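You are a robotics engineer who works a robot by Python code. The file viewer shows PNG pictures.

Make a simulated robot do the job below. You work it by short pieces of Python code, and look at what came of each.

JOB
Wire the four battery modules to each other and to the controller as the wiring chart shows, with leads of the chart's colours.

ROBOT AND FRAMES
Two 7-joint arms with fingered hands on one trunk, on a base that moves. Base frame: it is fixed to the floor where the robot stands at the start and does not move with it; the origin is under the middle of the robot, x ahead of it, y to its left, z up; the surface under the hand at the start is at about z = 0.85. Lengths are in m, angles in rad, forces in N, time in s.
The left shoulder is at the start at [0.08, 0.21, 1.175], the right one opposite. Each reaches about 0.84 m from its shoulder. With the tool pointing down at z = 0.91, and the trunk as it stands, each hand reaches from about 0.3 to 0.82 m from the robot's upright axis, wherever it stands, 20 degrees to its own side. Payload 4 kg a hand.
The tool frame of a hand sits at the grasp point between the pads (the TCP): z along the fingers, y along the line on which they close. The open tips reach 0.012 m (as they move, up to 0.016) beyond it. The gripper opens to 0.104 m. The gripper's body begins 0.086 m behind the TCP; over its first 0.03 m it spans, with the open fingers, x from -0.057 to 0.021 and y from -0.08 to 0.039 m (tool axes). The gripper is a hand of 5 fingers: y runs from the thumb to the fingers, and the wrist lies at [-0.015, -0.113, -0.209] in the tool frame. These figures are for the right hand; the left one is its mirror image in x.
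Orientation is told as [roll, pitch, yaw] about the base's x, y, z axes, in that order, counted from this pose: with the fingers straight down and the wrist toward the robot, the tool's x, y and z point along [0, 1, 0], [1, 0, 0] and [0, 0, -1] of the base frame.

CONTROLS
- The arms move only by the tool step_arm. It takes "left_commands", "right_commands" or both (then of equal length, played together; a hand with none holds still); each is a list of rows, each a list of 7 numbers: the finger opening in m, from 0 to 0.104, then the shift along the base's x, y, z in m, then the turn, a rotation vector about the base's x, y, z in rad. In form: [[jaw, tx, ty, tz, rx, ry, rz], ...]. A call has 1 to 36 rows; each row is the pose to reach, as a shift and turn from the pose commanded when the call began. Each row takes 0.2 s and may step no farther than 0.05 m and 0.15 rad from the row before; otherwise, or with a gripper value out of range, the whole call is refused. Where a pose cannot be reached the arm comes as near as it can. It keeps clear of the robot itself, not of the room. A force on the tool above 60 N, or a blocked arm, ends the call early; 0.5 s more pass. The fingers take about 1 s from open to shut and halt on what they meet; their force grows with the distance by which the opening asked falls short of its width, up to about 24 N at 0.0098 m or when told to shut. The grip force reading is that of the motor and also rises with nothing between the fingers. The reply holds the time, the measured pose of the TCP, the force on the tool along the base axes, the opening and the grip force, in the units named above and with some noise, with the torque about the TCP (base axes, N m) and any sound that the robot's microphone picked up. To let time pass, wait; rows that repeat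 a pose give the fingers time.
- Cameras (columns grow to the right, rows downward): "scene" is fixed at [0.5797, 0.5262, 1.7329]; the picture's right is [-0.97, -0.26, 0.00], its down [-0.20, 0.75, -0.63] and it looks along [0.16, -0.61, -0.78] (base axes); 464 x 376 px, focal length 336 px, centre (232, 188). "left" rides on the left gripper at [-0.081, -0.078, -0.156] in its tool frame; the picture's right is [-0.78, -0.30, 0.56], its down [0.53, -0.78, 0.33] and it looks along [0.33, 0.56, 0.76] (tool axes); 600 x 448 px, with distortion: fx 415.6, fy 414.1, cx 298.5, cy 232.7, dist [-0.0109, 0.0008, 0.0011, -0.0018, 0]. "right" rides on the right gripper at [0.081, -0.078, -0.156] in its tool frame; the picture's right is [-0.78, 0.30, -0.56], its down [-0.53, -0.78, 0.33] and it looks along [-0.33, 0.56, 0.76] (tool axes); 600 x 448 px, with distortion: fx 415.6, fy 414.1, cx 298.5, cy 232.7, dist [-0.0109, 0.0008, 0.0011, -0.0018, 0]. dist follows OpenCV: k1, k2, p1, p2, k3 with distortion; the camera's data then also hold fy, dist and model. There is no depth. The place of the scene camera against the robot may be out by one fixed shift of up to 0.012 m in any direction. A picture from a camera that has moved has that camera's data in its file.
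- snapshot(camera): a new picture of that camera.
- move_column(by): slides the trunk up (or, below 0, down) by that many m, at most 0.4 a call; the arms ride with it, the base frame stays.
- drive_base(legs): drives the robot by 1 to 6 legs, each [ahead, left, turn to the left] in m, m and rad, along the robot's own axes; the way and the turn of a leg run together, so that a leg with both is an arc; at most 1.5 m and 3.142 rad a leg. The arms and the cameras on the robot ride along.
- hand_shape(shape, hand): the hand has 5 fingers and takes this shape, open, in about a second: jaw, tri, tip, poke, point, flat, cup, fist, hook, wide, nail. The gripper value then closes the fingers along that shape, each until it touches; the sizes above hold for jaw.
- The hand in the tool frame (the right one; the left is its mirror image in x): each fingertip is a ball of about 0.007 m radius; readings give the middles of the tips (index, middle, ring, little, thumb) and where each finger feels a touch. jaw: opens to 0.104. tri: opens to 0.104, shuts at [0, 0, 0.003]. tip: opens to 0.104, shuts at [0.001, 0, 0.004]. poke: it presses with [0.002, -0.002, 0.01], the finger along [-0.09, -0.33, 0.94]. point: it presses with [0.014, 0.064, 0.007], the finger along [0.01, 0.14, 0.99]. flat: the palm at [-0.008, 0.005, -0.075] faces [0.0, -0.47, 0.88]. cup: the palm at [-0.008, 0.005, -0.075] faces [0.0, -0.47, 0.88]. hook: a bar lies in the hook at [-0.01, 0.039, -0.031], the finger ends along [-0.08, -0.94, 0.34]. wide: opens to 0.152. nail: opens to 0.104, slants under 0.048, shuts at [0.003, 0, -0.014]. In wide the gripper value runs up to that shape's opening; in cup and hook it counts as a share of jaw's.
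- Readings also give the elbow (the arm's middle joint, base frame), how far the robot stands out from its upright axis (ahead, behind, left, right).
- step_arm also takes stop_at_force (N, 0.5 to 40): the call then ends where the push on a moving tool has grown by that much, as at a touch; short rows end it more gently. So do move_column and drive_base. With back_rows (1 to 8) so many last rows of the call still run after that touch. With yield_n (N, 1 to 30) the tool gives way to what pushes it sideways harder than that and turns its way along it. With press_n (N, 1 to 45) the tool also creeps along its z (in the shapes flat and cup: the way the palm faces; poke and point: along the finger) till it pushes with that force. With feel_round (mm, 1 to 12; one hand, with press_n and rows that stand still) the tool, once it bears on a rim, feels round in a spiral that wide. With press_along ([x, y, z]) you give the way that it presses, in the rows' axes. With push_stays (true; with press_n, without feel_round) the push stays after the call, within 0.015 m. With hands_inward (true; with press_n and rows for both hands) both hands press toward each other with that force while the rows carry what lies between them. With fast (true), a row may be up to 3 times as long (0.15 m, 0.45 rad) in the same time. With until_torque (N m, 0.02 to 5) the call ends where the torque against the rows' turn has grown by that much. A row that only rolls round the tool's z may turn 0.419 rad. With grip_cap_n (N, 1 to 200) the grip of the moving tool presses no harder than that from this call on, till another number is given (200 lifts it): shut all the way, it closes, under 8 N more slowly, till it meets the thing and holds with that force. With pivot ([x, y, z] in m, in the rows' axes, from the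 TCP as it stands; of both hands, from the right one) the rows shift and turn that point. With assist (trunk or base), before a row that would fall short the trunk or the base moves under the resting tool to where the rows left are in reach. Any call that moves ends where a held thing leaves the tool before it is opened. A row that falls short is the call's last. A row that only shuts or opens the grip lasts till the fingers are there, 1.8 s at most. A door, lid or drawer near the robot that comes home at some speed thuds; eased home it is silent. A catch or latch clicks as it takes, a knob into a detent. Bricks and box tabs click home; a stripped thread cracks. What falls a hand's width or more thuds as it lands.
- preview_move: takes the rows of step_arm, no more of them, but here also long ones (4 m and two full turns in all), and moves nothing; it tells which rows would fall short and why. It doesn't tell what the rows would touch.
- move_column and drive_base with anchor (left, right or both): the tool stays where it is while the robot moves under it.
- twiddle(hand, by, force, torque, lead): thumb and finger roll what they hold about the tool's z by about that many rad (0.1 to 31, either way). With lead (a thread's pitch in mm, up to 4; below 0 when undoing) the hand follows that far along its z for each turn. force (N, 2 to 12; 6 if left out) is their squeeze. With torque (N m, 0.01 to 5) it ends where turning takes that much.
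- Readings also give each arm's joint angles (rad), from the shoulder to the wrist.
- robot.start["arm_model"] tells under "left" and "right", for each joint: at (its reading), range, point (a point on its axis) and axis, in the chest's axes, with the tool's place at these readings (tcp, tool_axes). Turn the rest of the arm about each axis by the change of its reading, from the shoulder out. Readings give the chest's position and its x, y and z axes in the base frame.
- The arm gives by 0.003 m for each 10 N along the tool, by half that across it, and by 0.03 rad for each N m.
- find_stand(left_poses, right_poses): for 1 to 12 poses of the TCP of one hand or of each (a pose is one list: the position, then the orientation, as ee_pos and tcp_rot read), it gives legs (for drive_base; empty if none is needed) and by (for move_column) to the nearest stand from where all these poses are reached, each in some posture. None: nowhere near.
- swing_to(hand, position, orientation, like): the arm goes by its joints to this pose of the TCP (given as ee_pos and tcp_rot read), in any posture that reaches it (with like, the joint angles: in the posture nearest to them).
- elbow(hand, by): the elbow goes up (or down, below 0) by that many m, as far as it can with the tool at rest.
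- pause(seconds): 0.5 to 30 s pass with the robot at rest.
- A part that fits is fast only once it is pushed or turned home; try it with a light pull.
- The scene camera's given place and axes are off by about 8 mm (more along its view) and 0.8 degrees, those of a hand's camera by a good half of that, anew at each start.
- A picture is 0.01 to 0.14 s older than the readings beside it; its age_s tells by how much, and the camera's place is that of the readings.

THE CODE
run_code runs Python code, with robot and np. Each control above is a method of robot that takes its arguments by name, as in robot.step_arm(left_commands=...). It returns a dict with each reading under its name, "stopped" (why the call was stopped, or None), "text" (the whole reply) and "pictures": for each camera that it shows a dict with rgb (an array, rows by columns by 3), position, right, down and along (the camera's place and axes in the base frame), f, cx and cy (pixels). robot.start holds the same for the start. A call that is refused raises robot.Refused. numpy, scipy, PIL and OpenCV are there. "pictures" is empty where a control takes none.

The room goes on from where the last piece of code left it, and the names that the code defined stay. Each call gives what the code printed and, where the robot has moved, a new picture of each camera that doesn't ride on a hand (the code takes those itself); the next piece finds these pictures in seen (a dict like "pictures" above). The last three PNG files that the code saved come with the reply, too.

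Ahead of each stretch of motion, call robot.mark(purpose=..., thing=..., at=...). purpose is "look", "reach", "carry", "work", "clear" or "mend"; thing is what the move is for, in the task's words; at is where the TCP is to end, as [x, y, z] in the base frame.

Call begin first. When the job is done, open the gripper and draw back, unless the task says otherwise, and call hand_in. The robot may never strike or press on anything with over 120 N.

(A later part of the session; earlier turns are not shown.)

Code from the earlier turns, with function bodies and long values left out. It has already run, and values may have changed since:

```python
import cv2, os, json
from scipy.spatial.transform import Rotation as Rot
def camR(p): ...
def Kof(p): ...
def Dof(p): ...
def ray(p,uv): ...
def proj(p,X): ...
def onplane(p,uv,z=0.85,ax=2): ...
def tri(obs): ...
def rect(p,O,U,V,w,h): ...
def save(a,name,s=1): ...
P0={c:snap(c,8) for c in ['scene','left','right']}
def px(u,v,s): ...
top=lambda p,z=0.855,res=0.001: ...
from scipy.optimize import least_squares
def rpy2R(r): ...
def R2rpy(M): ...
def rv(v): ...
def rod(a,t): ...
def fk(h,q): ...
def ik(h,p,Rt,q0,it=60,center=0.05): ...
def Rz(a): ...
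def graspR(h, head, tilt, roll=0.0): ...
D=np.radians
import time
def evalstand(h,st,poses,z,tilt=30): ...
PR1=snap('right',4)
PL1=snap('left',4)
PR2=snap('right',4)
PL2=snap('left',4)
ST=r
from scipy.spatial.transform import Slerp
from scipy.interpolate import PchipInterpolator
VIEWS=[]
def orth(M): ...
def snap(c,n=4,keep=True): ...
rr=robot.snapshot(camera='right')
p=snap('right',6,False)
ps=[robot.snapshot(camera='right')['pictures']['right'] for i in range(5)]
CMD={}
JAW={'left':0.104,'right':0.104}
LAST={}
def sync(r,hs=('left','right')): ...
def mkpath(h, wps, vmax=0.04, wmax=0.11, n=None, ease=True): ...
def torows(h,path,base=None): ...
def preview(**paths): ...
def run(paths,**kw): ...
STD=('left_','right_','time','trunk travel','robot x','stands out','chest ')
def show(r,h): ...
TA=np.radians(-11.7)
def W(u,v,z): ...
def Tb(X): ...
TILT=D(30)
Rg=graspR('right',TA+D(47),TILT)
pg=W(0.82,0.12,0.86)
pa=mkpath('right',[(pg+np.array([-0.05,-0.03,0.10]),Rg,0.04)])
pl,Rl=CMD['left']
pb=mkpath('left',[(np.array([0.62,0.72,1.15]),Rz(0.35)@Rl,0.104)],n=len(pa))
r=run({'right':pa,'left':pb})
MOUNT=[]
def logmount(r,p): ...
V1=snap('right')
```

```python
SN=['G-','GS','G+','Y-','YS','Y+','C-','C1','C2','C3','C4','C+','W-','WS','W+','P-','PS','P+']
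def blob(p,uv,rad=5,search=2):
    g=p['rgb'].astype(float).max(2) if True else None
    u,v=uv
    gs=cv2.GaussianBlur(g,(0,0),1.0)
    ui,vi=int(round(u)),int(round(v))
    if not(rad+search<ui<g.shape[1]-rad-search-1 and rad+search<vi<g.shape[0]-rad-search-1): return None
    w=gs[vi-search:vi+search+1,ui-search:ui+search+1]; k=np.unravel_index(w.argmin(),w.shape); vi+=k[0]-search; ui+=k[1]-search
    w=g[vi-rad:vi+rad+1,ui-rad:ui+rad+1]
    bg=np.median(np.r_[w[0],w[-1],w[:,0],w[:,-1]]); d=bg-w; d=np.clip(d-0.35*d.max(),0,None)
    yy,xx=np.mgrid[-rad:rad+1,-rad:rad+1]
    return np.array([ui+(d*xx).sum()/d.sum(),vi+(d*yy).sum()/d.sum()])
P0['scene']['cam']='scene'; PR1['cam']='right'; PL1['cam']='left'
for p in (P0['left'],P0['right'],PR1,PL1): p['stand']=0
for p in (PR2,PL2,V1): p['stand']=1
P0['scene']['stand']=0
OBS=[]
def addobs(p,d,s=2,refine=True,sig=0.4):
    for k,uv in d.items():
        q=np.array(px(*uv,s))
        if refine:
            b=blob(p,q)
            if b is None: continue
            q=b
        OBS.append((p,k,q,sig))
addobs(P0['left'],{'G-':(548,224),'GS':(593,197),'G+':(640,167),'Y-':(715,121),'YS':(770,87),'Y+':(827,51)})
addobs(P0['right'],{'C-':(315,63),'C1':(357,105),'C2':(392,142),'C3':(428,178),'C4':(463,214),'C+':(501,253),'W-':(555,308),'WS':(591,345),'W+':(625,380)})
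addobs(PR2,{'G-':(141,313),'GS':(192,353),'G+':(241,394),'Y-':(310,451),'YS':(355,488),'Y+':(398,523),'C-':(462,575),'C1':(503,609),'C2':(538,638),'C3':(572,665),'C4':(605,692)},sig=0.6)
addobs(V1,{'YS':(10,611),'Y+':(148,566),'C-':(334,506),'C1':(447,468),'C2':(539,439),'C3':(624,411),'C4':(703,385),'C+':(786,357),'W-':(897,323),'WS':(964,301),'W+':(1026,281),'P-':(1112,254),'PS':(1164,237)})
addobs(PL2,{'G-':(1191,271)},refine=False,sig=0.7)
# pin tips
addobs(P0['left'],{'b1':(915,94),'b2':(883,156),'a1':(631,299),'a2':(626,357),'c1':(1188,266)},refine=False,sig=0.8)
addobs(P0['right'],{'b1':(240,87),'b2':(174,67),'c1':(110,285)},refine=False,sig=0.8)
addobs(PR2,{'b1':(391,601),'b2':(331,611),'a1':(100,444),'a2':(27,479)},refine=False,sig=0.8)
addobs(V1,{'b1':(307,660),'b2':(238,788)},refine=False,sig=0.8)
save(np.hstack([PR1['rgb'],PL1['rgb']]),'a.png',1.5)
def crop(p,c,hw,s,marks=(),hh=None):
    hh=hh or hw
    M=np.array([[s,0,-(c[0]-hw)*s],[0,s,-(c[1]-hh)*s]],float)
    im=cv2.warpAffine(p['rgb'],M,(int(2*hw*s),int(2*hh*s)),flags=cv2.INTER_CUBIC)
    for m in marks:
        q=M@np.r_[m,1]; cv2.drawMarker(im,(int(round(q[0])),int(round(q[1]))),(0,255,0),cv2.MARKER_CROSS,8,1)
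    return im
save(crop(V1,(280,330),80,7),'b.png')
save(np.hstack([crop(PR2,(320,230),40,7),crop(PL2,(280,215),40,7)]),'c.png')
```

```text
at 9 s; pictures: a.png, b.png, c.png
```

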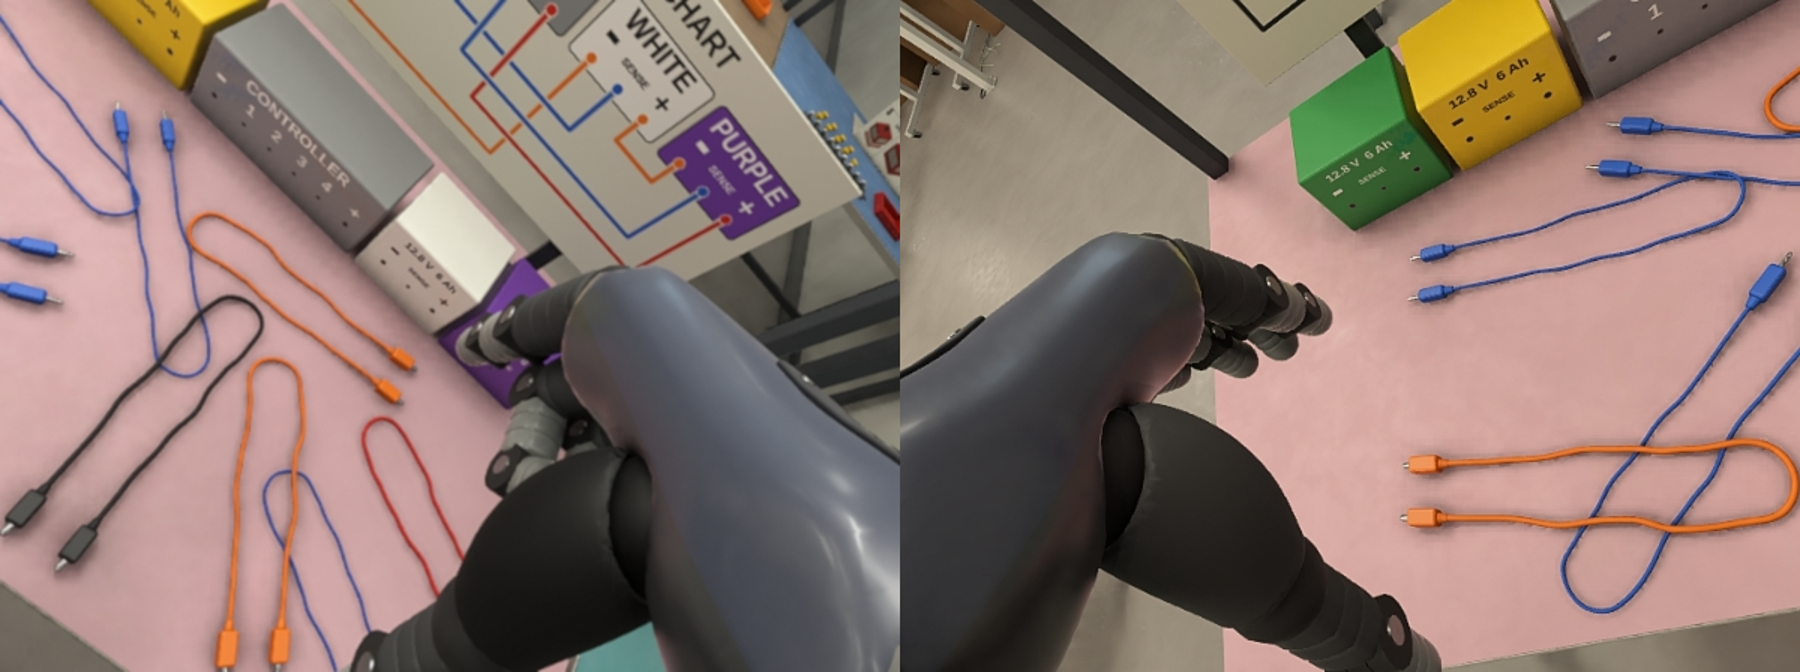

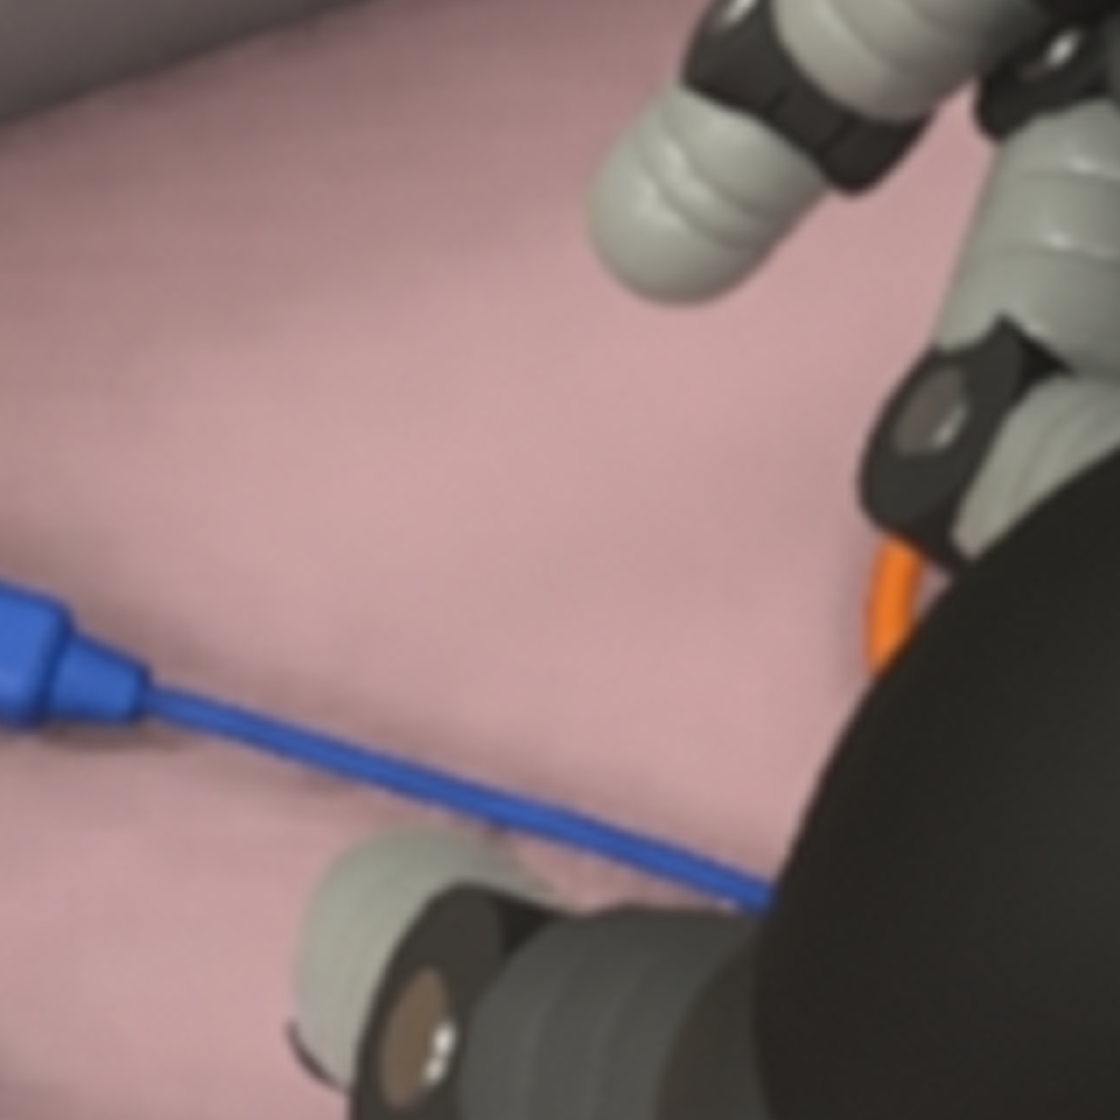

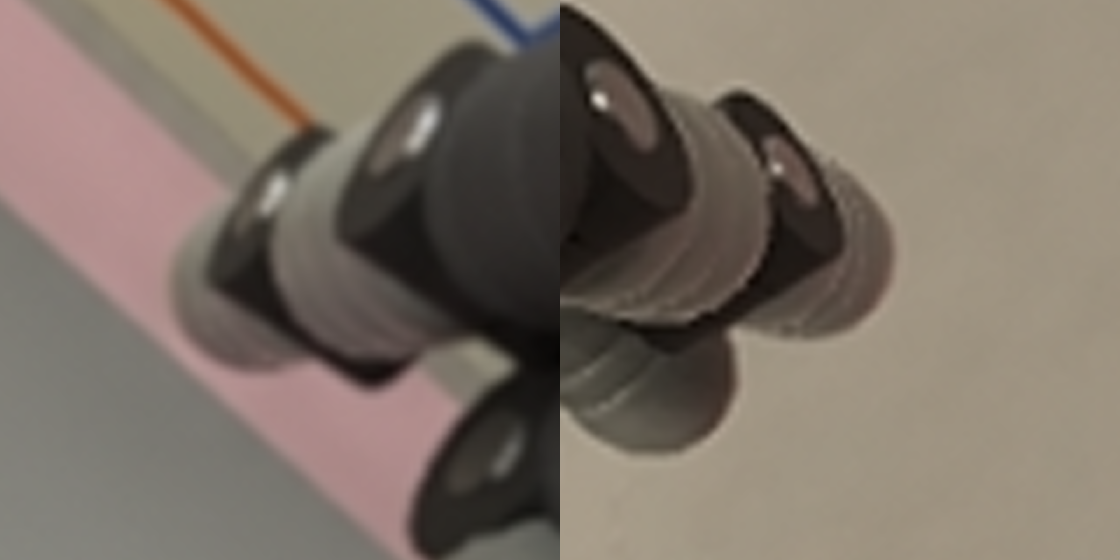

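```python
addobs(PR1,{'Y+':(171,51),'C-':(214,108),'C1':(242,133),'C2':(266,157),'C3':(291,181),'C4':(316,207),'C+':(344,234),'W-':(384,275),'WS':(410,301),'W+':(436,327)},s=1.5,sig=0.5)
addobs(PL1,{'G-':(1353-900,206),'GS':(1384-900,188),'G+':(1416-900,169),'Y-':(1470-900,139),'YS':(1508-900,117),'Y+':(1548-900,95),'C-':(1616-900,57),'C1':(1661-900,31)},s=1.5,sig=0.5)
TIPOBS=[('right',[0.0005,0.0266,0.0044],(297.4,280.3),1.5),('right',[-0.0002,-0.0285,0.0031],(260,385.7),2.5),('right',[0.001,0.0577,0.0017],(316,231.1),1.5),
        ('left',[-0.0057,0.0575,0.0029],(275.4,211),1.5),('left',[0.0114,0.0599,0.0034],(253.3,227.9),1.5)]
def mount(h):
    ts=[];Rs=[]
    for hh,t,M in MOUNT:
        if hh!=h:
            Fx=np.diag([-1,1,1.]); t=Fx@t; M=Fx@M@Fx
        ts.append(t);Rs.append(M)
    return np.mean(ts,0),orth(np.mean(Rs,0))
CAL={'left':np.zeros(6),'right':np.zeros(6),'scene':np.zeros(6)}
def cor(p,cal=None,odo=None):
    c=(cal or CAL)[p['cam']]; q=dict(p); M=camR(p)
    pos=np.array(p['position'])+M.T@c[:3]; M=rv(c[3:])@M
    if odo is not None:
        Z=Rz(odo[2]); pv=np.array([0.8,0,0]); pos=Z@(pos-pv)+pv+np.array([odo[0],odo[1],odo[3]]); M=M@Z.T
    q['position']=pos; q['right'],q['down'],q['along']=M; return q
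def toolcam(h,cal=None):
    t,M=mount(h); p=dict(P0[h]); p['position']=t; p['right'],p['down'],p['along']=M; p['cam']=h
    return cor(p,cal)
def tcp_of(p):
    t,M=mount(p['cam']); Rt=camR(p).T@M; return p['position']-Rt@t,Rt
PTS={}; ODO={}; CURST=1; FACE=np.array([0.867,TA,0.885])
def ba(verbose=True,odosig=0.002):
    global FACE
    names=sorted({o[1] for o in OBS}); stands=sorted({o[0]['stand'] for o in OBS}-{CURST})
    for n in names:
        if n not in PTS:
            ob=[(cor(o[0]),o[2]) for o in OBS if o[1]==n]
            PTS[n]=tri(ob)[0] if len(ob)>1 else onplane(*ob[0],0.885)
    cams=['left','right','scene']
    x0=np.r_[np.concatenate([CAL[c] for c in cams]),FACE,np.concatenate([ODO.get(s,np.zeros(4)) for s in stands]),np.concatenate([PTS[n] for n in names])]
    groups={}
    for o in OBS: groups.setdefault(id(o[0]),[]).append(o)
    def un(x):
        cal={c:x[6*i:6*i+6] for i,c in enumerate(cams)}; f=x[18:21]; od={s:x[21+4*i:25+4*i] for i,s in enumerate(stands)}
        k=21+4*len(stands); return cal,f,od,{n:x[k+3*i:k+3*i+3] for i,n in enumerate(names)}
    mts={h:mount(h) for h in ('left','right')}
    def res(x,det=False):
        cal,f,od,pt=un(x); out=[]
        for g in groups.values():
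            q=cor(g[0][0],cal,od.get(g[0][0]['stand']))
            e=(proj(q,np.array([pt[o[1]] for o in g]))-np.array([o[2] for o in g]))
            if det: print(g[0][0]['cam'],g[0][0]['stand'],len(g),'rms',np.round(np.sqrt((e**2).mean()),2),[(o[1],np.round(a,1).tolist()) for o,a in zip(g,e) if np.abs(a).max()>3*o[3]])
            out.append((e/np.array([o[3] for o in g])[:,None]).ravel())
        for h,X,uv,sg in TIPOBS:
            p=dict(P0[h]); p['position']=mts[h][0]; p['right'],p['down'],p['along']=mts[h][1]
            e=proj(cor(p,cal),np.array(X))-uv; out.append(e/sg)
            if det: print('tip',h,np.round(e,1))
        for c in cams: out.append(cal[c]/(np.r_[[0.003]*3,[0.006]*3]*(3 if c=='scene' else 1)))
        for s in stands: out.append(od[s]/np.array([odosig,odosig,odosig,0.0004]))
        nn=np.array([np.cos(f[1]),np.sin(f[1]),0])
        for n in names:
            if n in SN: out.append([(pt[n]@nn-f[0])/0.0003,(pt[n][2]-f[2])/0.0002])
        return np.concatenate(out)
    s=least_squares(res,x0,loss='soft_l1',f_scale=2,x_scale=0.001,max_nfev=25)
    cal,f,od,pt=un(s.x); CAL.update(cal); FACE=f; ODO.update(od); PTS.update(pt)
    if verbose:
        res(s.x,True); print('CAL',CAL,'\nFACE',f,np.degrees(f[1]),'ODO',od)
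        cov=np.linalg.inv(s.jac.T@s.jac); sd=np.sqrt(np.diag(cov)); print('sd cal',sd[:12],'face',sd[18:21])
        for n in SN+[n for n in names if n not in SN]:
            if n in pt: print(n,Rz(-f[1])@pt[n],end=' | ')
ba()
```

```text
left 0 11 rms 0.99 [('a1', [-0.8, -2.7]), ('a2', [-0.7, -3.0])]
right 0 12 rms 0.77 [('C-', [-0.6, 1.3])]
right 1 15 rms 1.39 [('Y+', [-2.1, 0.8]), ('C2', [1.4, -1.9]), ('C3', [1.1, -2.7]), ('C4', [1.5, -2.1]), ('a1', [-1.3, 3.4]), ('a2', [-1.2, 2.8])]
right 1 14 rms 0.44 [('W+', [1.5, 0.1])]
left 1 1 rms 0.8 []
right 0 10 rms 8.25 [('C-', [4.8, -11.2]), ('C1', [6.5, -9.1]), ('C2', [6.6, -8.9]), ('C3', [6.7, -8.5]), ('C4', [5.4, -9.5]), ('C+', [4.8, -9.9]), ('W-', [4.0, -12.9]), ('WS', [3.4, -13.7]), ('W+', [-5.8, -13.8])]
left 0 8 rms 0.36 []
tip right [ -6.1 -13.5]
tip right [ -7.7 -11.1]
tip right [ -4.1 -13.9]
tip left [0.4 1. ]
tip left [-1.5 -1.9]
CAL {'left': array([-0.0003, -0.0019, -0.0022,  0.0003, -0.0098, -0.0031]), 'right': array([ 0.0091,  0.0006,  0.0037, -0.0157,  0.006 ,  0.0079]), 'scene': array([-0.,  0.,  0., -0., -0., -0.])} 
FACE [ 0.8776 -0.1999  0.8842] -11.450602385933324 ODO {0: array([ 0.0011,  0.0011,  0.0012, -0.0023])}
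sd cal [0.0011 0.0011 0.0021 0.0038 0.0033 0.0023 0.0014 0.0015 0.0022 0.0025 0.0026 0.0027] face [0.0014 0.003  0.0024]
G- [0.8778 0.3904 0.8842] | GS [0.8776 0.3501 0.8842] | G+ [0.8777 0.3102 0.8842] | Y- [0.8777 0.2506 0.8842] | YS [0.8774 0.2107 0.8855] | Y+ [0.8776 0.1716 0.8842] | C- [0.8775 0.1118 0.8842] | C1 [0.8775 0.0709 0.8842] | C2 [0.8775 0.035  0.8842] | C3 [ 0.8775 -0.001   0.8842] | C4 [ 0.8776 -0.0366  0.8842] | C+ [ 0.8774 -0.0776  0.8841] | W- [ 0.8778 -0.1369  0.8842] | WS [ 0.8778 -0.1764  0.8842] | W+ [ 0.8781 -0.2174  0.8841] | P- [ 0.8779 -0.2741  0.8842] | PS [ 0.8771 -0.3117  0.8841] | a1 [0.7936 0.344  0.8693] | a2 [0.7517 0.3562 0.8689] | b1 [0.8411 0.1363 0.8518] | b2 [0.807  0.1663 0.855 ] | c1 [0.6562 0.066  0.8501] |
at 9 s; pictures: none, as the robot has not moved
```

```python
def drawobs(p,s=2):
    im=cv2.resize(p['rgb'],None,fx=s,fy=s,interpolation=cv2.INTER_CUBIC)
    for o in OBS:
        if o[0] is p:
            c=(o[2]+.5)*s-.5; cv2.circle(im,(int(round(c[0])),int(round(c[1]))),9,(0,255,0),1)
    return im
save(drawobs(PR1),'a.png'); save(drawobs(PR2),'b.png'); save(drawobs(P0['right']),'c.png')
print(PR1['position'],P0['right']['position'],PL1['position'],P0['left']['position'])
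```

```text
[ 0.3725 -0.1851  1.4335] [ 0.3723 -0.1848  1.3604] [0.4521 0.0766 1.3471] [0.4508 0.0762 1.2734]
at 9 s; pictures: a.png, b.png, c.png
```

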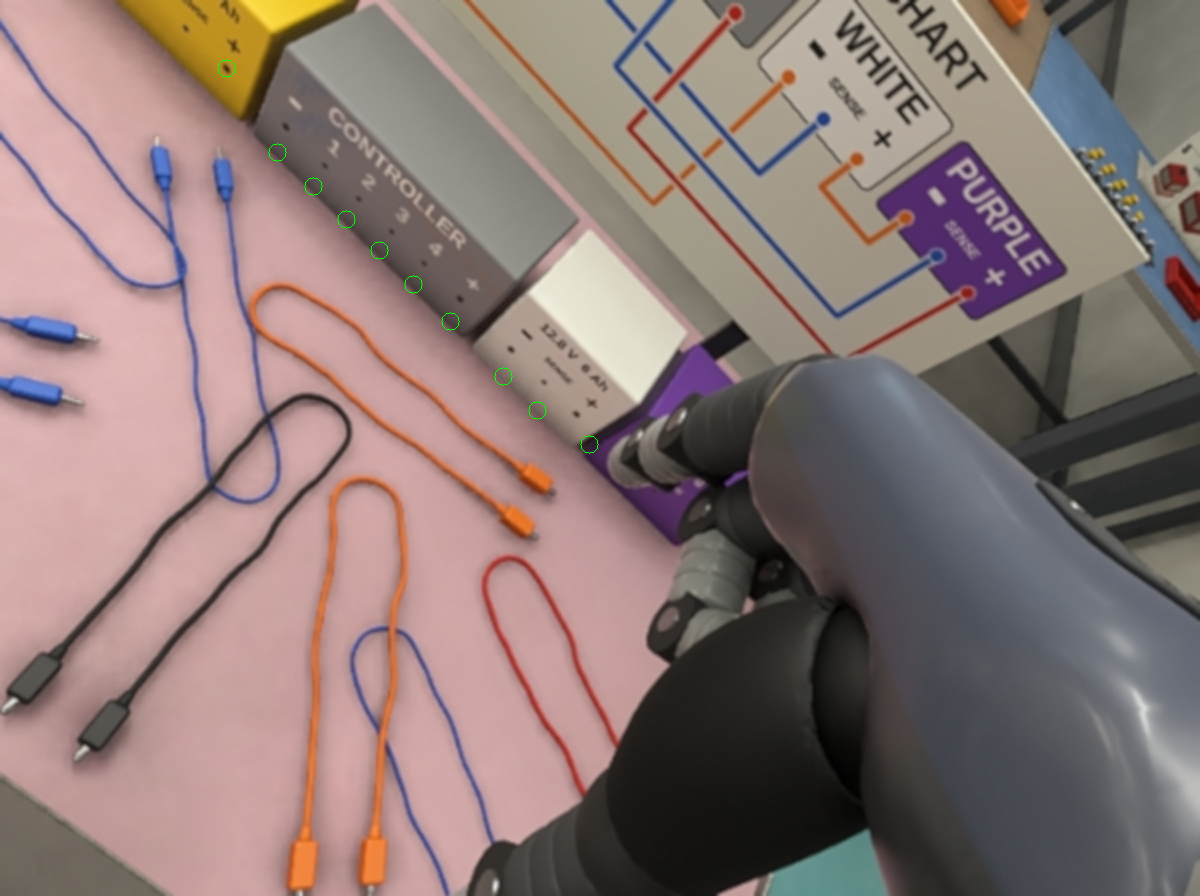

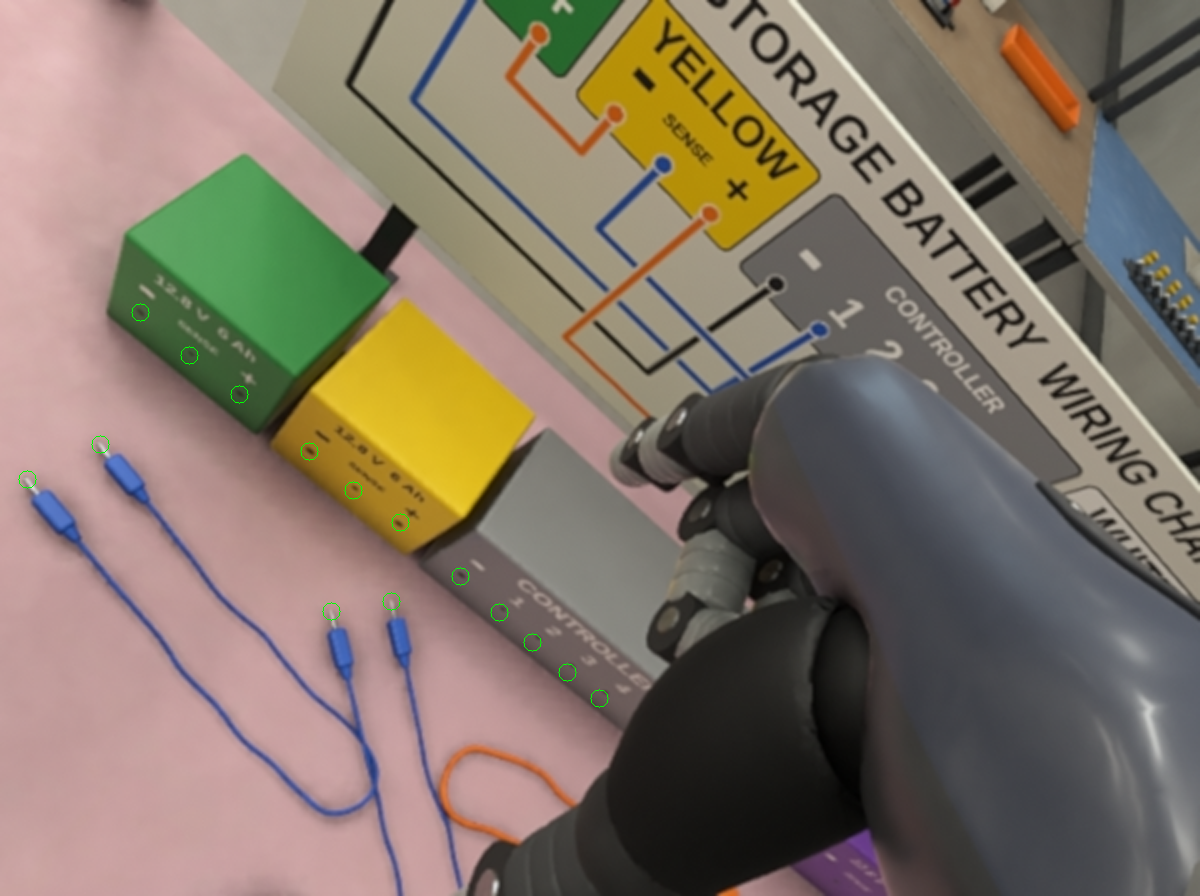

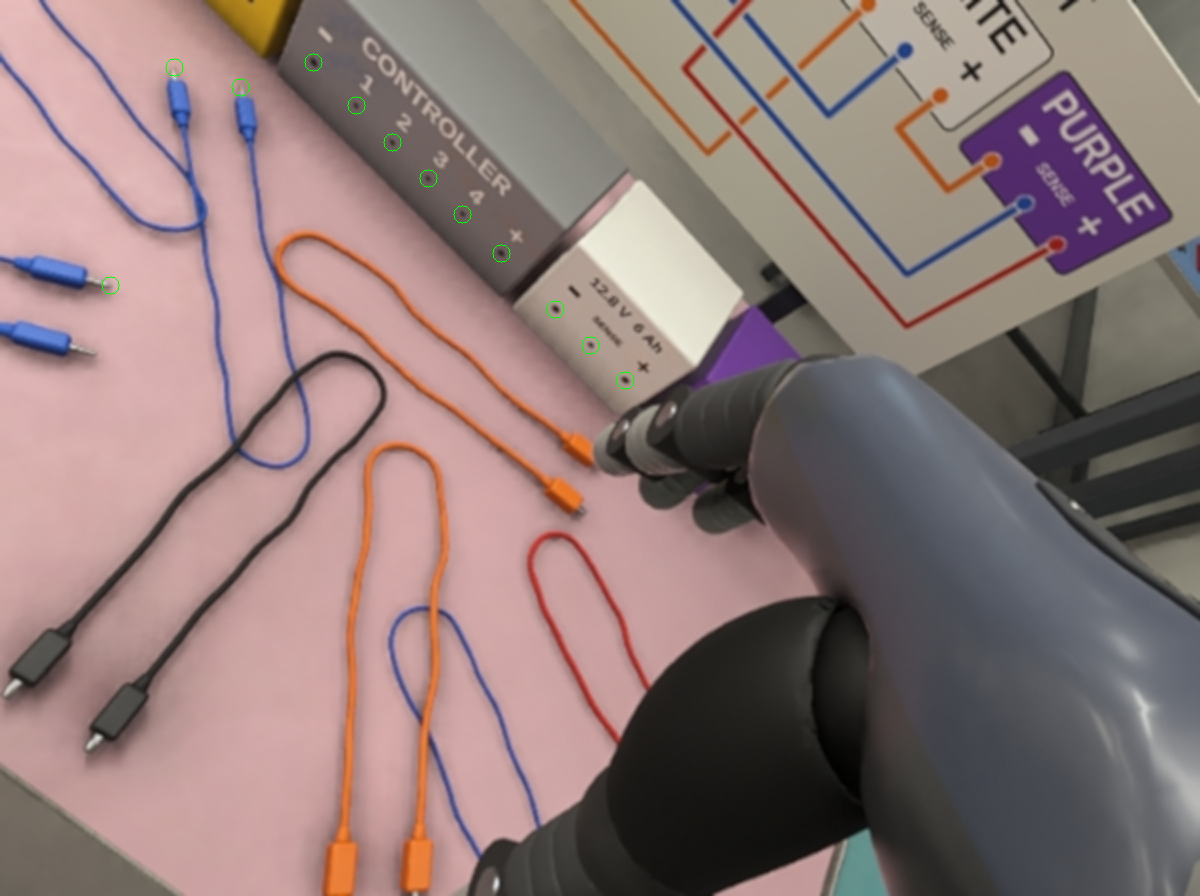

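```python
def blob(p,uv,rad=5,search=3,ret=False):
    if 'bh' not in p:
        g=cv2.cvtColor(p['rgb'],cv2.COLOR_RGB2GRAY)
        bg=cv2.medianBlur(g,15).astype(float); p['bh']=(bg-g)/(bg+10)
    d=p['bh']; gs=cv2.GaussianBlur(d,(0,0),0.9)
    ui,vi=int(round(uv[0])),int(round(uv[1]))
    if not(3<ui<d.shape[1]-4 and 3<vi<d.shape[0]-4): return None
    u0,v0=max(ui-search,0),max(vi-search,0)
    w=gs[v0:vi+search+1,u0:ui+search+1]; k=np.unravel_index(w.argmax(),w.shape); vi=v0+k[0]; ui=u0+k[1]
    pk=gs[vi,ui]; rad=9
    u0,v0=max(ui-rad,0),max(vi-rad,0); w=gs[v0:vi+rad+1,u0:ui+rad+1]
    nlab,lab=cv2.connectedComponents((w>0.5*pk).astype(np.uint8)); m=lab==lab[vi-v0,ui-u0]
    ww=(w-0.5*pk)*m; yy,xx=np.mgrid[0:w.shape[0],0:w.shape[1]]
    c=np.array([u0+(ww*xx).sum()/ww.sum(),v0+(ww*yy).sum()/ww.sum()])
    return (c,pk,m.sum()) if ret else c
OBS[:]=[o for o in OBS if o[1] not in SN or o[0] is PL2]
addobs(P0['left'],{'G-':(548,224),'GS':(593,197),'G+':(640,167),'Y-':(715,121),'YS':(770,87),'Y+':(827,51)})
addobs(P0['right'],{'C-':(315,63),'C1':(357,105),'C2':(392,142),'C3':(428,178),'C4':(463,214),'C+':(501,253),'W-':(555,308),'WS':(591,345),'W+':(625,380)})
addobs(PR2,{'G-':(141,313),'GS':(192,353),'G+':(241,394),'Y-':(310,451),'YS':(355,488),'Y+':(398,523),'C-':(462,575),'C1':(503,609),'C2':(538,638),'C3':(572,665),'C4':(605,692)},sig=0.5)
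addobs(V1,{'YS':(10,611),'Y+':(148,566),'C-':(334,506),'C1':(447,468),'C2':(539,439),'C3':(624,411),'C4':(703,385),'C+':(786,357),'W-':(897,323),'WS':(964,301),'W+':(1026,281),'P-':(1112,254),'PS':(1164,237)})
addobs(PR1,{'YS':(186,28),'Y+':(227,68),'C-':(286,127),'C1':(325,166),'C2':(359,199),'C3':(392,231),'C4':(424,263),'C+':(460,299),'W-':(511,349),'WS':(544,382),'W+':(576,414)},sig=0.4)
addobs(PL1,{'G-':(1353-900,206),'GS':(1384-900,188),'G+':(1416-900,169),'Y-':(1470-900,139),'YS':(1508-900,117),'Y+':(1548-900,95),'C-':(1616-900,57),'C1':(1661-900,31)},s=1.5,sig=0.5)
PRI=np.r_[[0.006]*3,[0.01]*3]
def ba(verbose=True,odosig=0.002,nfev=40):
    global FACE
    names=sorted({o[1] for o in OBS}); stands=sorted({o[0]['stand'] for o in OBS}-{CURST})
    for n in names:
        if n not in PTS:
            ob=[(cor(o[0]),o[2]) for o in OBS if o[1]==n]
            PTS[n]=tri(ob)[0] if len(ob)>1 else onplane(*ob[0],0.885)
    cams=['left','right','scene']
    x0=np.r_[np.concatenate([CAL[c] for c in cams]),FACE,np.concatenate([ODO.get(s,np.zeros(4)) for s in stands]),np.concatenate([PTS[n] for n in names])]
    groups={}
    for o in OBS: groups.setdefault(id(o[0]),[]).append(o)
    def un(x):
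        cal={c:x[6*i:6*i+6] for i,c in enumerate(cams)}; f=x[18:21]; od={s:x[21+4*i:25+4*i] for i,s in enumerate(stands)}
        k=21+4*len(stands); return cal,f,od,{n:x[k+3*i:k+3*i+3] for i,n in enumerate(names)}
    mts={h:mount(h) for h in ('left','right')}
    def res(x,det=False):
        cal,f,od,pt=un(x); out=[]
        for g in groups.values():
            q=cor(g[0][0],cal,od.get(g[0][0]['stand']))
            e=(proj(q,np.array([pt[o[1]] for o in g]))-np.array([o[2] for o in g]))
            if det: print(g[0][0]['cam'],g[0][0]['stand'],len(g),'rms',np.round(np.sqrt((e**2).mean()),2),[(o[1],np.round(a,1).tolist()) for o,a in zip(g,e) if np.abs(a).max()>3*o[3]])
            out.append((e/np.array([o[3] for o in g])[:,None]).ravel())
        for h,X,uv,sg in TIPOBS:
            p=dict(P0[h]); p['position']=mts[h][0]; p['right'],p['down'],p['along']=mts[h][1]
            e=proj(cor(p,cal),np.array(X))-uv; out.append(e/sg)
            if det: print('tip',h,np.round(e,1),end=' ')
        for c in cams: out.append(cal[c]/(PRI*(2 if c=='scene' else 1)))
        for s in stands: out.append(od[s]/np.array([odosig,odosig,odosig,0.0002]))
        nn=np.array([np.cos(f[1]),np.sin(f[1]),0])
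        for n in names:
            if n in SN: out.append([(pt[n]@nn-f[0])/0.0002,(pt[n][2]-f[2])/0.0002])
        return np.concatenate(out)
    s=least_squares(res,x0,loss='soft_l1',f_scale=2,max_nfev=nfev)
    cal,f,od,pt=un(s.x); CAL.update(cal); FACE=f; ODO.update(od); PTS.update(pt)
    if verbose:
        res(s.x,True); print('\nCAL',CAL,'\nFACE',f,np.degrees(f[1]),'ODO',od,s.nfev,s.cost)
        cov=np.linalg.inv(s.jac.T@s.jac); sd=np.sqrt(np.diag(cov)); print('sd cal',sd[:12],'face',sd[18:21])
        for n in SN+[n for n in names if n not in SN]:
            if n in pt: print(n,Rz(-f[1])@pt[n],end=' | ')
ba()
```

```text
left 1 1 rms 0.72 []
left 0 11 rms 0.33 []
right 0 12 rms 0.27 []
right 1 15 rms 0.21 []
right 1 15 rms 0.13 []
right 0 11 rms 0.17 []
left 0 8 rms 0.29 []
tip right [-0.6 -0.1] tip right [0.9 2.1] tip right [ 0.3 -0.4] tip left [0.9 1.8] tip left [-0.7 -1.6] 
CAL {'left': array([ 0.0008, -0.0012, -0.0055, -0.0045, -0.0047,  0.0085]), 'right': array([ 0.0033, -0.0079, -0.0012, -0.0092, -0.0083,  0.0092]), 'scene': array([ 0.,  0., -0., -0., -0.,  0.])} 
FACE [ 0.8801 -0.1978  0.8931] -11.335540298638369 ODO {0: array([ 0.0012,  0.0011, -0.0016, -0.    ])} 13 19.46859633197027
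sd cal [0.0011 0.0012 0.0023 0.0042 0.0033 0.0019 0.0007 0.0006 0.002  0.0013 0.0017 0.0023] face [0.0011 0.0028 0.0021]
G- [0.8801 0.3888 0.893 ] | GS [0.8801 0.3488 0.8931] | G+ [0.8801 0.3092 0.8931] | Y- [0.8801 0.2496 0.8931] | YS [0.8802 0.2096 0.8931] | Y+ [0.8802 0.17   0.8931] | C- [0.8802 0.1107 0.8931] | C1 [0.8802 0.07   0.8931] | C2 [0.8801 0.0342 0.8931] | C3 [ 0.8801 -0.0016  0.8931] | C4 [ 0.8802 -0.0373  0.8931] | C+ [ 0.8802 -0.0781  0.8931] | W- [ 0.8801 -0.1379  0.8931] | WS [ 0.8801 -0.1778  0.8931] | W+ [ 0.8801 -0.2178  0.8931] | P- [ 0.8801 -0.2779  0.8931] | PS [ 0.8802 -0.3178  0.8931] | a1 [0.8066 0.3492 0.8595] | a2 [0.7627 0.3615 0.859 ] | b1 [0.8452 0.1351 0.8582] | b2 [0.8118 0.1656 0.8601] | c1 [0.6556 0.0653 0.8642] |
at 9 s; pictures: none, as the robot has not moved
```

```python
TA=FACE[1]
from scipy.spatial import ConvexHull
def sph(n=60):
    i=np.arange(n)+.5; ph=np.arccos(1-2*i/n); th=np.pi*(1+5**.5)*i
    return np.vstack([np.c_[np.cos(th)*np.sin(ph),np.sin(th)*np.sin(ph),np.cos(ph)],np.eye(3),-np.eye(3)])
SP=sph(); CI=np.c_[np.zeros(16),np.cos(np.arange(16)*np.pi/8),np.sin(np.arange(16)*np.pi/8)]
CORN=np.array([[a,b,c] for a in(-1,1) for b in(-1,1) for c in(-1,1)])
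DIM={'blue':dict(L=0.026,W=0.012,H=0.012,r=0.002,Lc=0.01,r1=0.004,r2=0.0027,Lp=0.014,rp=0.00175,rc=0.0017),
     'pow':dict(L=0.026,W=0.015,H=0.015,r=0.002,Lc=0.01,r1=0.005,r2=0.0035,Lp=0.0095,rp=0.00275,rc=0.0025)}
def parts(d):
    ex=np.array([1.,0,0])
    body=(CORN[:,None,:]*(np.array([d['L'],d['W'],d['H']])/2-d['r'])+SP[None]*d['r']).reshape(-1,3)
    boot=np.vstack([CI*d['r1']-ex*d['L']/2,CI*d['r2']-ex*(d['L']/2+d['Lc'])])
    cab=np.vstack([CI*d['rc']-ex*d['L']/2,CI*d['rc']-ex*(d['L']/2+d['Lc']+0.008)])
    pin=np.vstack([CI*d['rp']+ex*d['L']/2,CI*d['rp']+ex*(d['L']/2+d['Lp']-0.001),CI*d['rp']*.5+ex*(d['L']/2+d['Lp'])])
    return [body,boot,cab,pin]
def sdf(uv,G):
    eq=ConvexHull(uv).equations; return (G@eq[:,:2].T+eq[:,2]).max(1)
def cmask(p,col):
    a=p['rgb'].astype(float); Rr,G,B=a[...,0],a[...,1],a[...,2]; s=Rr+G+B+15
    if col=='blue': return np.clip(((B-Rr)/s+0.06)/0.36,0,1)
    if col=='orange': return np.clip(((Rr-B)/s-0.12)/0.30,0,1)*np.clip(((Rr-G)/s-0.08)/0.08,0,1)
    if col=='red': return np.clip(((2*Rr-G-B)/s-0.3)/0.5,0,1)
    if col=='black': return np.clip((150-Rr)/75,0,1)
def kind(col): return 'blue' if col=='blue' else 'pow'
def window(q,c,M,d,pad=0.005):
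    ps=np.vstack(parts(d)[:2]); ps=ps+np.sign(ps)*np.array([pad,pad,pad]); uv=proj(q,c+ps@M.T)
    m=np.zeros(q['rgb'].shape[:2],np.uint8); cv2.fillConvexPoly(m,cv2.convexHull(uv.astype(np.int32)),1); return m>0
def rend(q,c,M,d,G,soft=0.7):
    s=np.min([sdf(proj(q,c+pt@M.T),G) for pt in parts(d)[:3]],0); return 1/(1+np.exp(np.clip(s/soft*1.7,-30,30)))
def overlay(q,c,M,d,hw=50,s=7,extra=()):
    cc=proj(q,c); im=crop(q,cc,hw,s,marks=extra)
    for pt in parts(d):
        uv=(proj(q,c+pt@M.T)-cc+hw)*s; cv2.polylines(im,[cv2.convexHull((uv*8).astype(np.int32))],True,(255,255,0),1,cv2.LINE_AA,3)
    return im
def cv_(p): return cor(p,None,ODO.get(p.get('stand')) if p.get('stand')!=CURST else None)
def fit_dims(col,items,keys,zt,fitz=True):
    # items: (views,[x,y,head])
    d=dict(DIM[kind(col)]); x=np.r_[[d[k] for k in keys],zt,np.concatenate([it[1] for it in items])]; n=len(keys)+1
    for rep,soft in enumerate((2.0,0.8,0.7)):
        data=[]; dd={**d,**dict(zip(keys,x))}
        for i,(vs,_) in enumerate(items):
            a=x[n+3*i:n+3*i+3]
            for p in vs:
                q=cv_(p); w=window(q,np.r_[a[:2],x[n-1]],Rz(a[2]),dd,0.006 if rep==0 else 0.003); yy,xx=np.nonzero(w); data.append((i,q,np.c_[xx,yy].astype(float),cmask(p,col)[w]))
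        def res(y):
            dd={**d,**dict(zip(keys,y))}
            if 'H' not in keys: dd['H']=dd['W']
            return np.concatenate([rend(q,np.r_[y[n+3*i:n+3*i+2],y[n-1]],Rz(y[n+3*i+2]),dd,G,soft)-m for i,q,G,m in data]+[[(y[n-1]-zt)*(10 if fitz else 1e5)]])
        x=least_squares(res,x,diff_step=None,x_scale=np.r_[[.001]*n,[.001,.001,.05]*len(items)],max_nfev=15).x
    dd={**d,**dict(zip(keys,x))}
    if 'H' not in keys: dd['H']=dd['W']
    return dd,x[n-1],x[n:].reshape(-1,3)
hb=TA+D(47)
def ini(tipn,hd): return np.r_[PTS[tipn][:2]-0.027*np.array([np.cos(hd),np.sin(hd)]),hd]
items=[([V1,P0['left'],PR2],ini('b1',hb)),([V1,P0['left'],PR2],ini('b2',hb))]
t=time.time(); dd,zp,ps=fit_dims('blue',items,['L','W','H','Lc','r1','r2'],0.859); print(dd,zp,ps,np.degrees(ps[:,2]-TA),time.time()-t)
save(np.vstack([np.hstack([overlay(cv_(p),np.r_[a[:2],zp],Rz(a[2]),dd,hw,280/hw) for p,hw in ((V1,45),(P0['left'],30),(PR2,25))]) for a in ps]),'a.png')
```

```text
{'L': np.float64(0.026609218816749665), 'W': np.float64(0.011191040852820619), 'H': np.float64(0.010285450796363333), 'r': 0.002, 'Lc': np.float64(0.008706415975693745), 'r1': np.float64(0.004762638455443911), 'r2': np.float64(0.0026875585715952963), 'Lp': 0.014, 'rp': 0.00175, 'rc': 0.0017} 0.8600636590430596 [[ 0.8336 -0.0498  0.6546]
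 [ 0.8085 -0.0143  0.6914]] [48.8431 50.9497] 7.705163478851318
at 9 s; pictures: a.png
```

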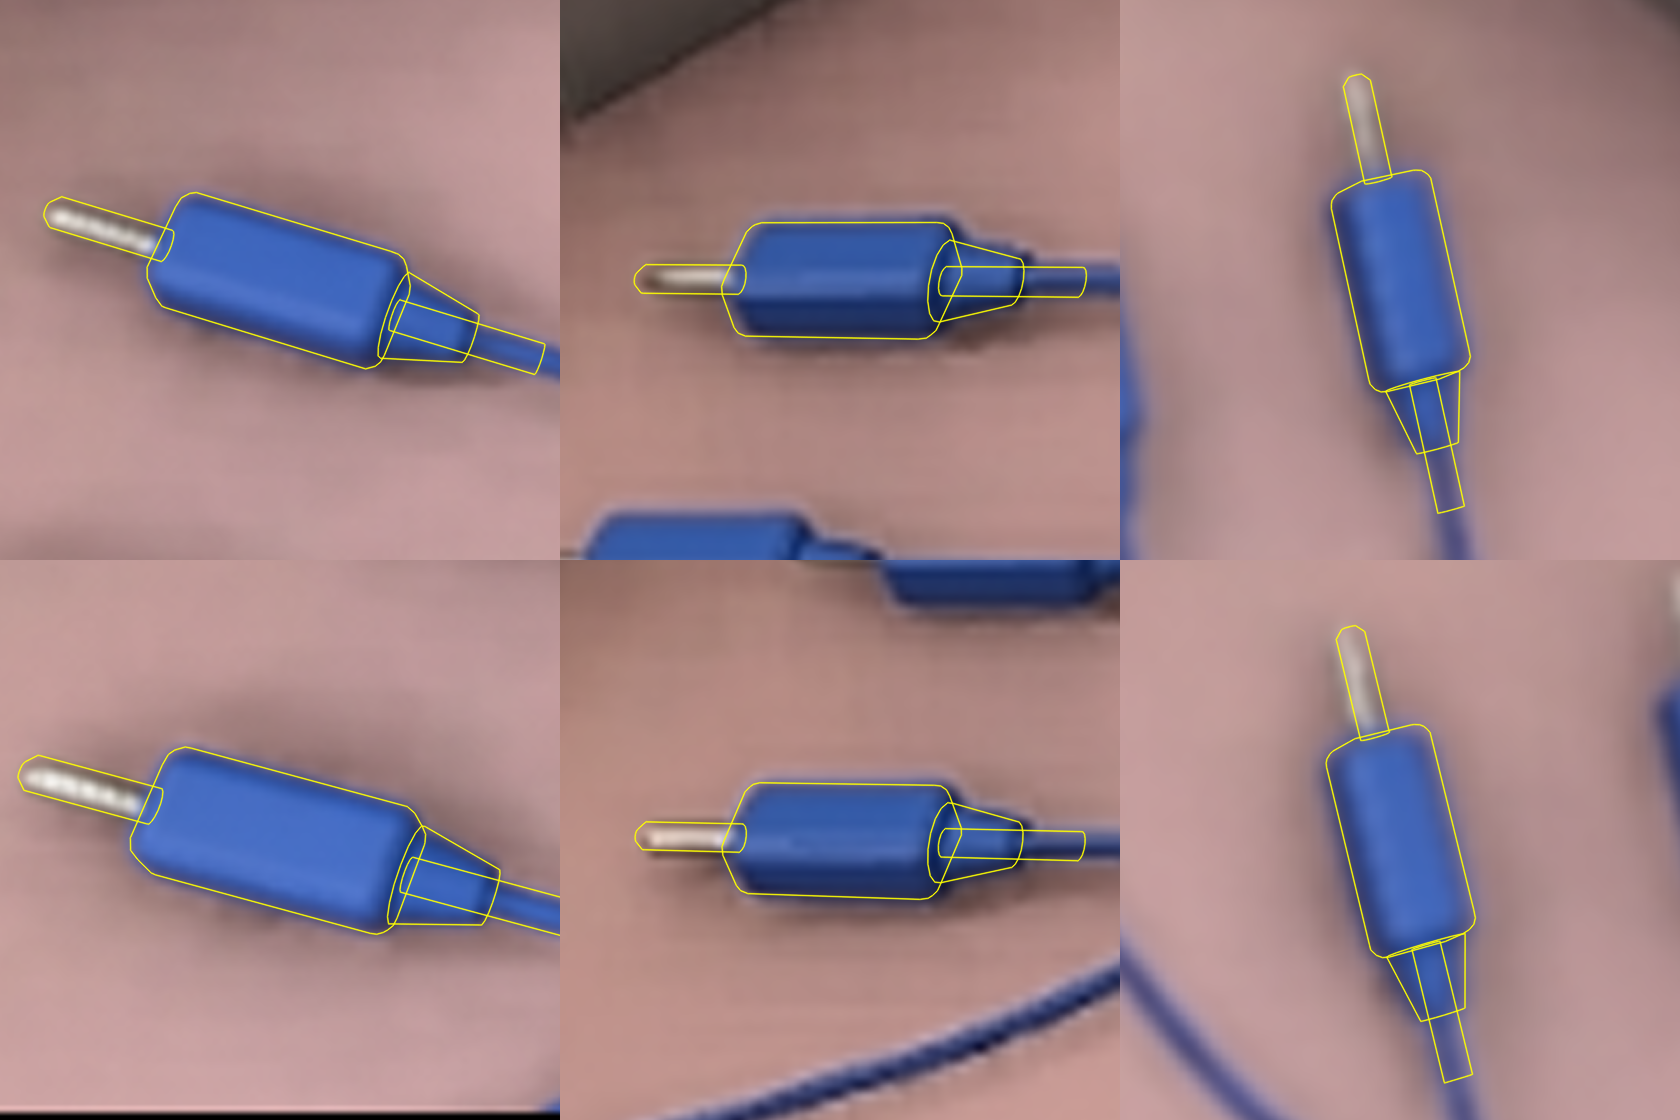

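```python
DIM['blue'].update(L=0.026,W=0.011,H=0.011,Lc=0.009,r1=0.0045,r2=0.0026)
ZT=0.8545
PINCH=np.array([0.0003,0,0.0037])
def fit_table(col,p,a0,z=None,ign=None,reps=((0.008,2.5),(0.004,0.8),(0.003,0.7))):
    d=DIM[kind(col)]; z=z or ZT+d['H']/2; q=cv_(p); x=np.array(a0,float); cm=cmask(p,col)
    for pad,soft in reps:
        w=window(q,np.r_[x[:2],z],Rz(x[2]),d,pad)
        if ign is not None: w&=~ign
        yy,xx=np.nonzero(w); G=np.c_[xx,yy].astype(float); m=cm[w]
        s=least_squares(lambda y: rend(q,np.r_[y[:2],z],Rz(y[2]),d,G,soft)-m,x,x_scale=[.001,.001,.05],max_nfev=20); x=s.x
    return x,float(np.sqrt(np.mean(s.fun**2)))
def grasp_pose(h,a,zc,along=0.):
    Rg=graspR(h,a[2],TILT); pc=PINCH*np.array([1 if h=='right' else -1,1,1])
    return np.r_[a[:2]+along*np.array([np.cos(a[2]),np.sin(a[2])]),zc]-Rg@pc,Rg
def look(h,r=None,n=4):
    p=snap(h,n); p['stand']=CURST
    if r is not None: logmount(r,p); p['tips']=np.array(r[h+'_fingertips']); p['F']=np.array(r[h+'_ft_force'])
    p['tp'],p['tR']=tcp_of(p); return p
def autoholes(p,names=None,search=3,sig=0.35,add=True):
    q=cv_(p); out=[]
    for n in names or SN:
        if n not in PTS or n in USED: continue
        uv=proj(q,PTS[n]); b=blob(p,uv,search=search,ret=True)
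        if b is None: continue
        c,pk,ar=b; dist=np.linalg.norm(PTS[n]-q['position']); dia=(0.006 if n[1] in '+-' else 0.004)*415/dist
        cosg=abs((PTS[n]-q['position'])@W(1,0,0))/dist; ae=np.pi/4*dia*dia*cosg
        ok=pk>0.08 and 0.4*ae<ar<2.0*ae+12 and np.linalg.norm(c-uv)<search+1 and not handmask(p)[int(uv[1]),int(uv[0])]
        if ok:
            out.append((n,np.round(c-uv,1).tolist()))
            if add: OBS.append((p,n,c,sig))
    return out
USED=set()
def handmask(p):
    m=np.zeros((448,600),np.uint8)
    poly=np.array([[600,280],[520,230],[430,170],[385,175],[330,205],[295,240],[275,275],[275,300],[255,330],[232,375],[225,448],[600,448]])
    if p['cam']=='left': poly[:,0]=597-poly[:,0]
    cv2.fillPoly(m,[poly],1); return m>0
aB1,e=fit_table('blue',V1,ps[0]); print(aB1,e)
pg,Rg=grasp_pose('right',aB1,ZT+0.0085)
pa=mkpath('right',[(pg+np.array([0,0,0.025]),Rg,0.028)],vmax=0.03)
r=run({'right':pa}); show(r,'right')
V2=look('right',r); print(V2['tp']-CMD['right'][0],autoholes(V2))
a2,e=fit_table('blue',V2,aB1); print(a2,e)
save(drawobs(V2),'a.png'); save(overlay(cv_(V2),np.r_[a2[:2],ZT+0.0055],Rz(a2[2]),DIM['blue'],70,6),'b.png')
```

```text
[ 0.8338 -0.0496  0.6549] 0.05584427118645289
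right_ee_pos: [0.8311, -0.0516, 0.8933]
right_tcp_rot: [0.521, -0.002, -0.922]
right_ft_force: [-0.6, 0.4, -0.6]
right_torque: [0.0, 0.01, -0.01]
right_grip_width: 0.0275
right_gripper_force: 0.0
right_fingertips: [[0.0, 0.0201, 0.0037], [-0.0084, -0.0036, -0.0475], [-0.0249, -0.0072, -0.056], [-0.0366, -0.0075, -0.0619], [0.0001, -0.019, 0.0028]]
right_joint angles: [1.244, 0.709, -1.398, 1.564, 0.284, -0.969, 1.351]
right_elbow: [0.3759, -0.0844, 1.0231]
right joints allow a turn about the tool's z of: [2.618, -6.283]
[-0.0009 -0.0011  0.0023] [('YS', [0.2, -1.3]), ('Y+', [-0.4, -0.9]), ('C-', [-0.5, -0.9]), ('C1', [-0.5, -0.7]), ('C4', [-0.3, -0.8]), ('C+', [-0.2, -0.8]), ('W-', [0.4, -1.0])]
[ 0.8349 -0.0498  0.6419] 0.2564194417340963
at 10 s; pictures: scene, a.png, b.png
```

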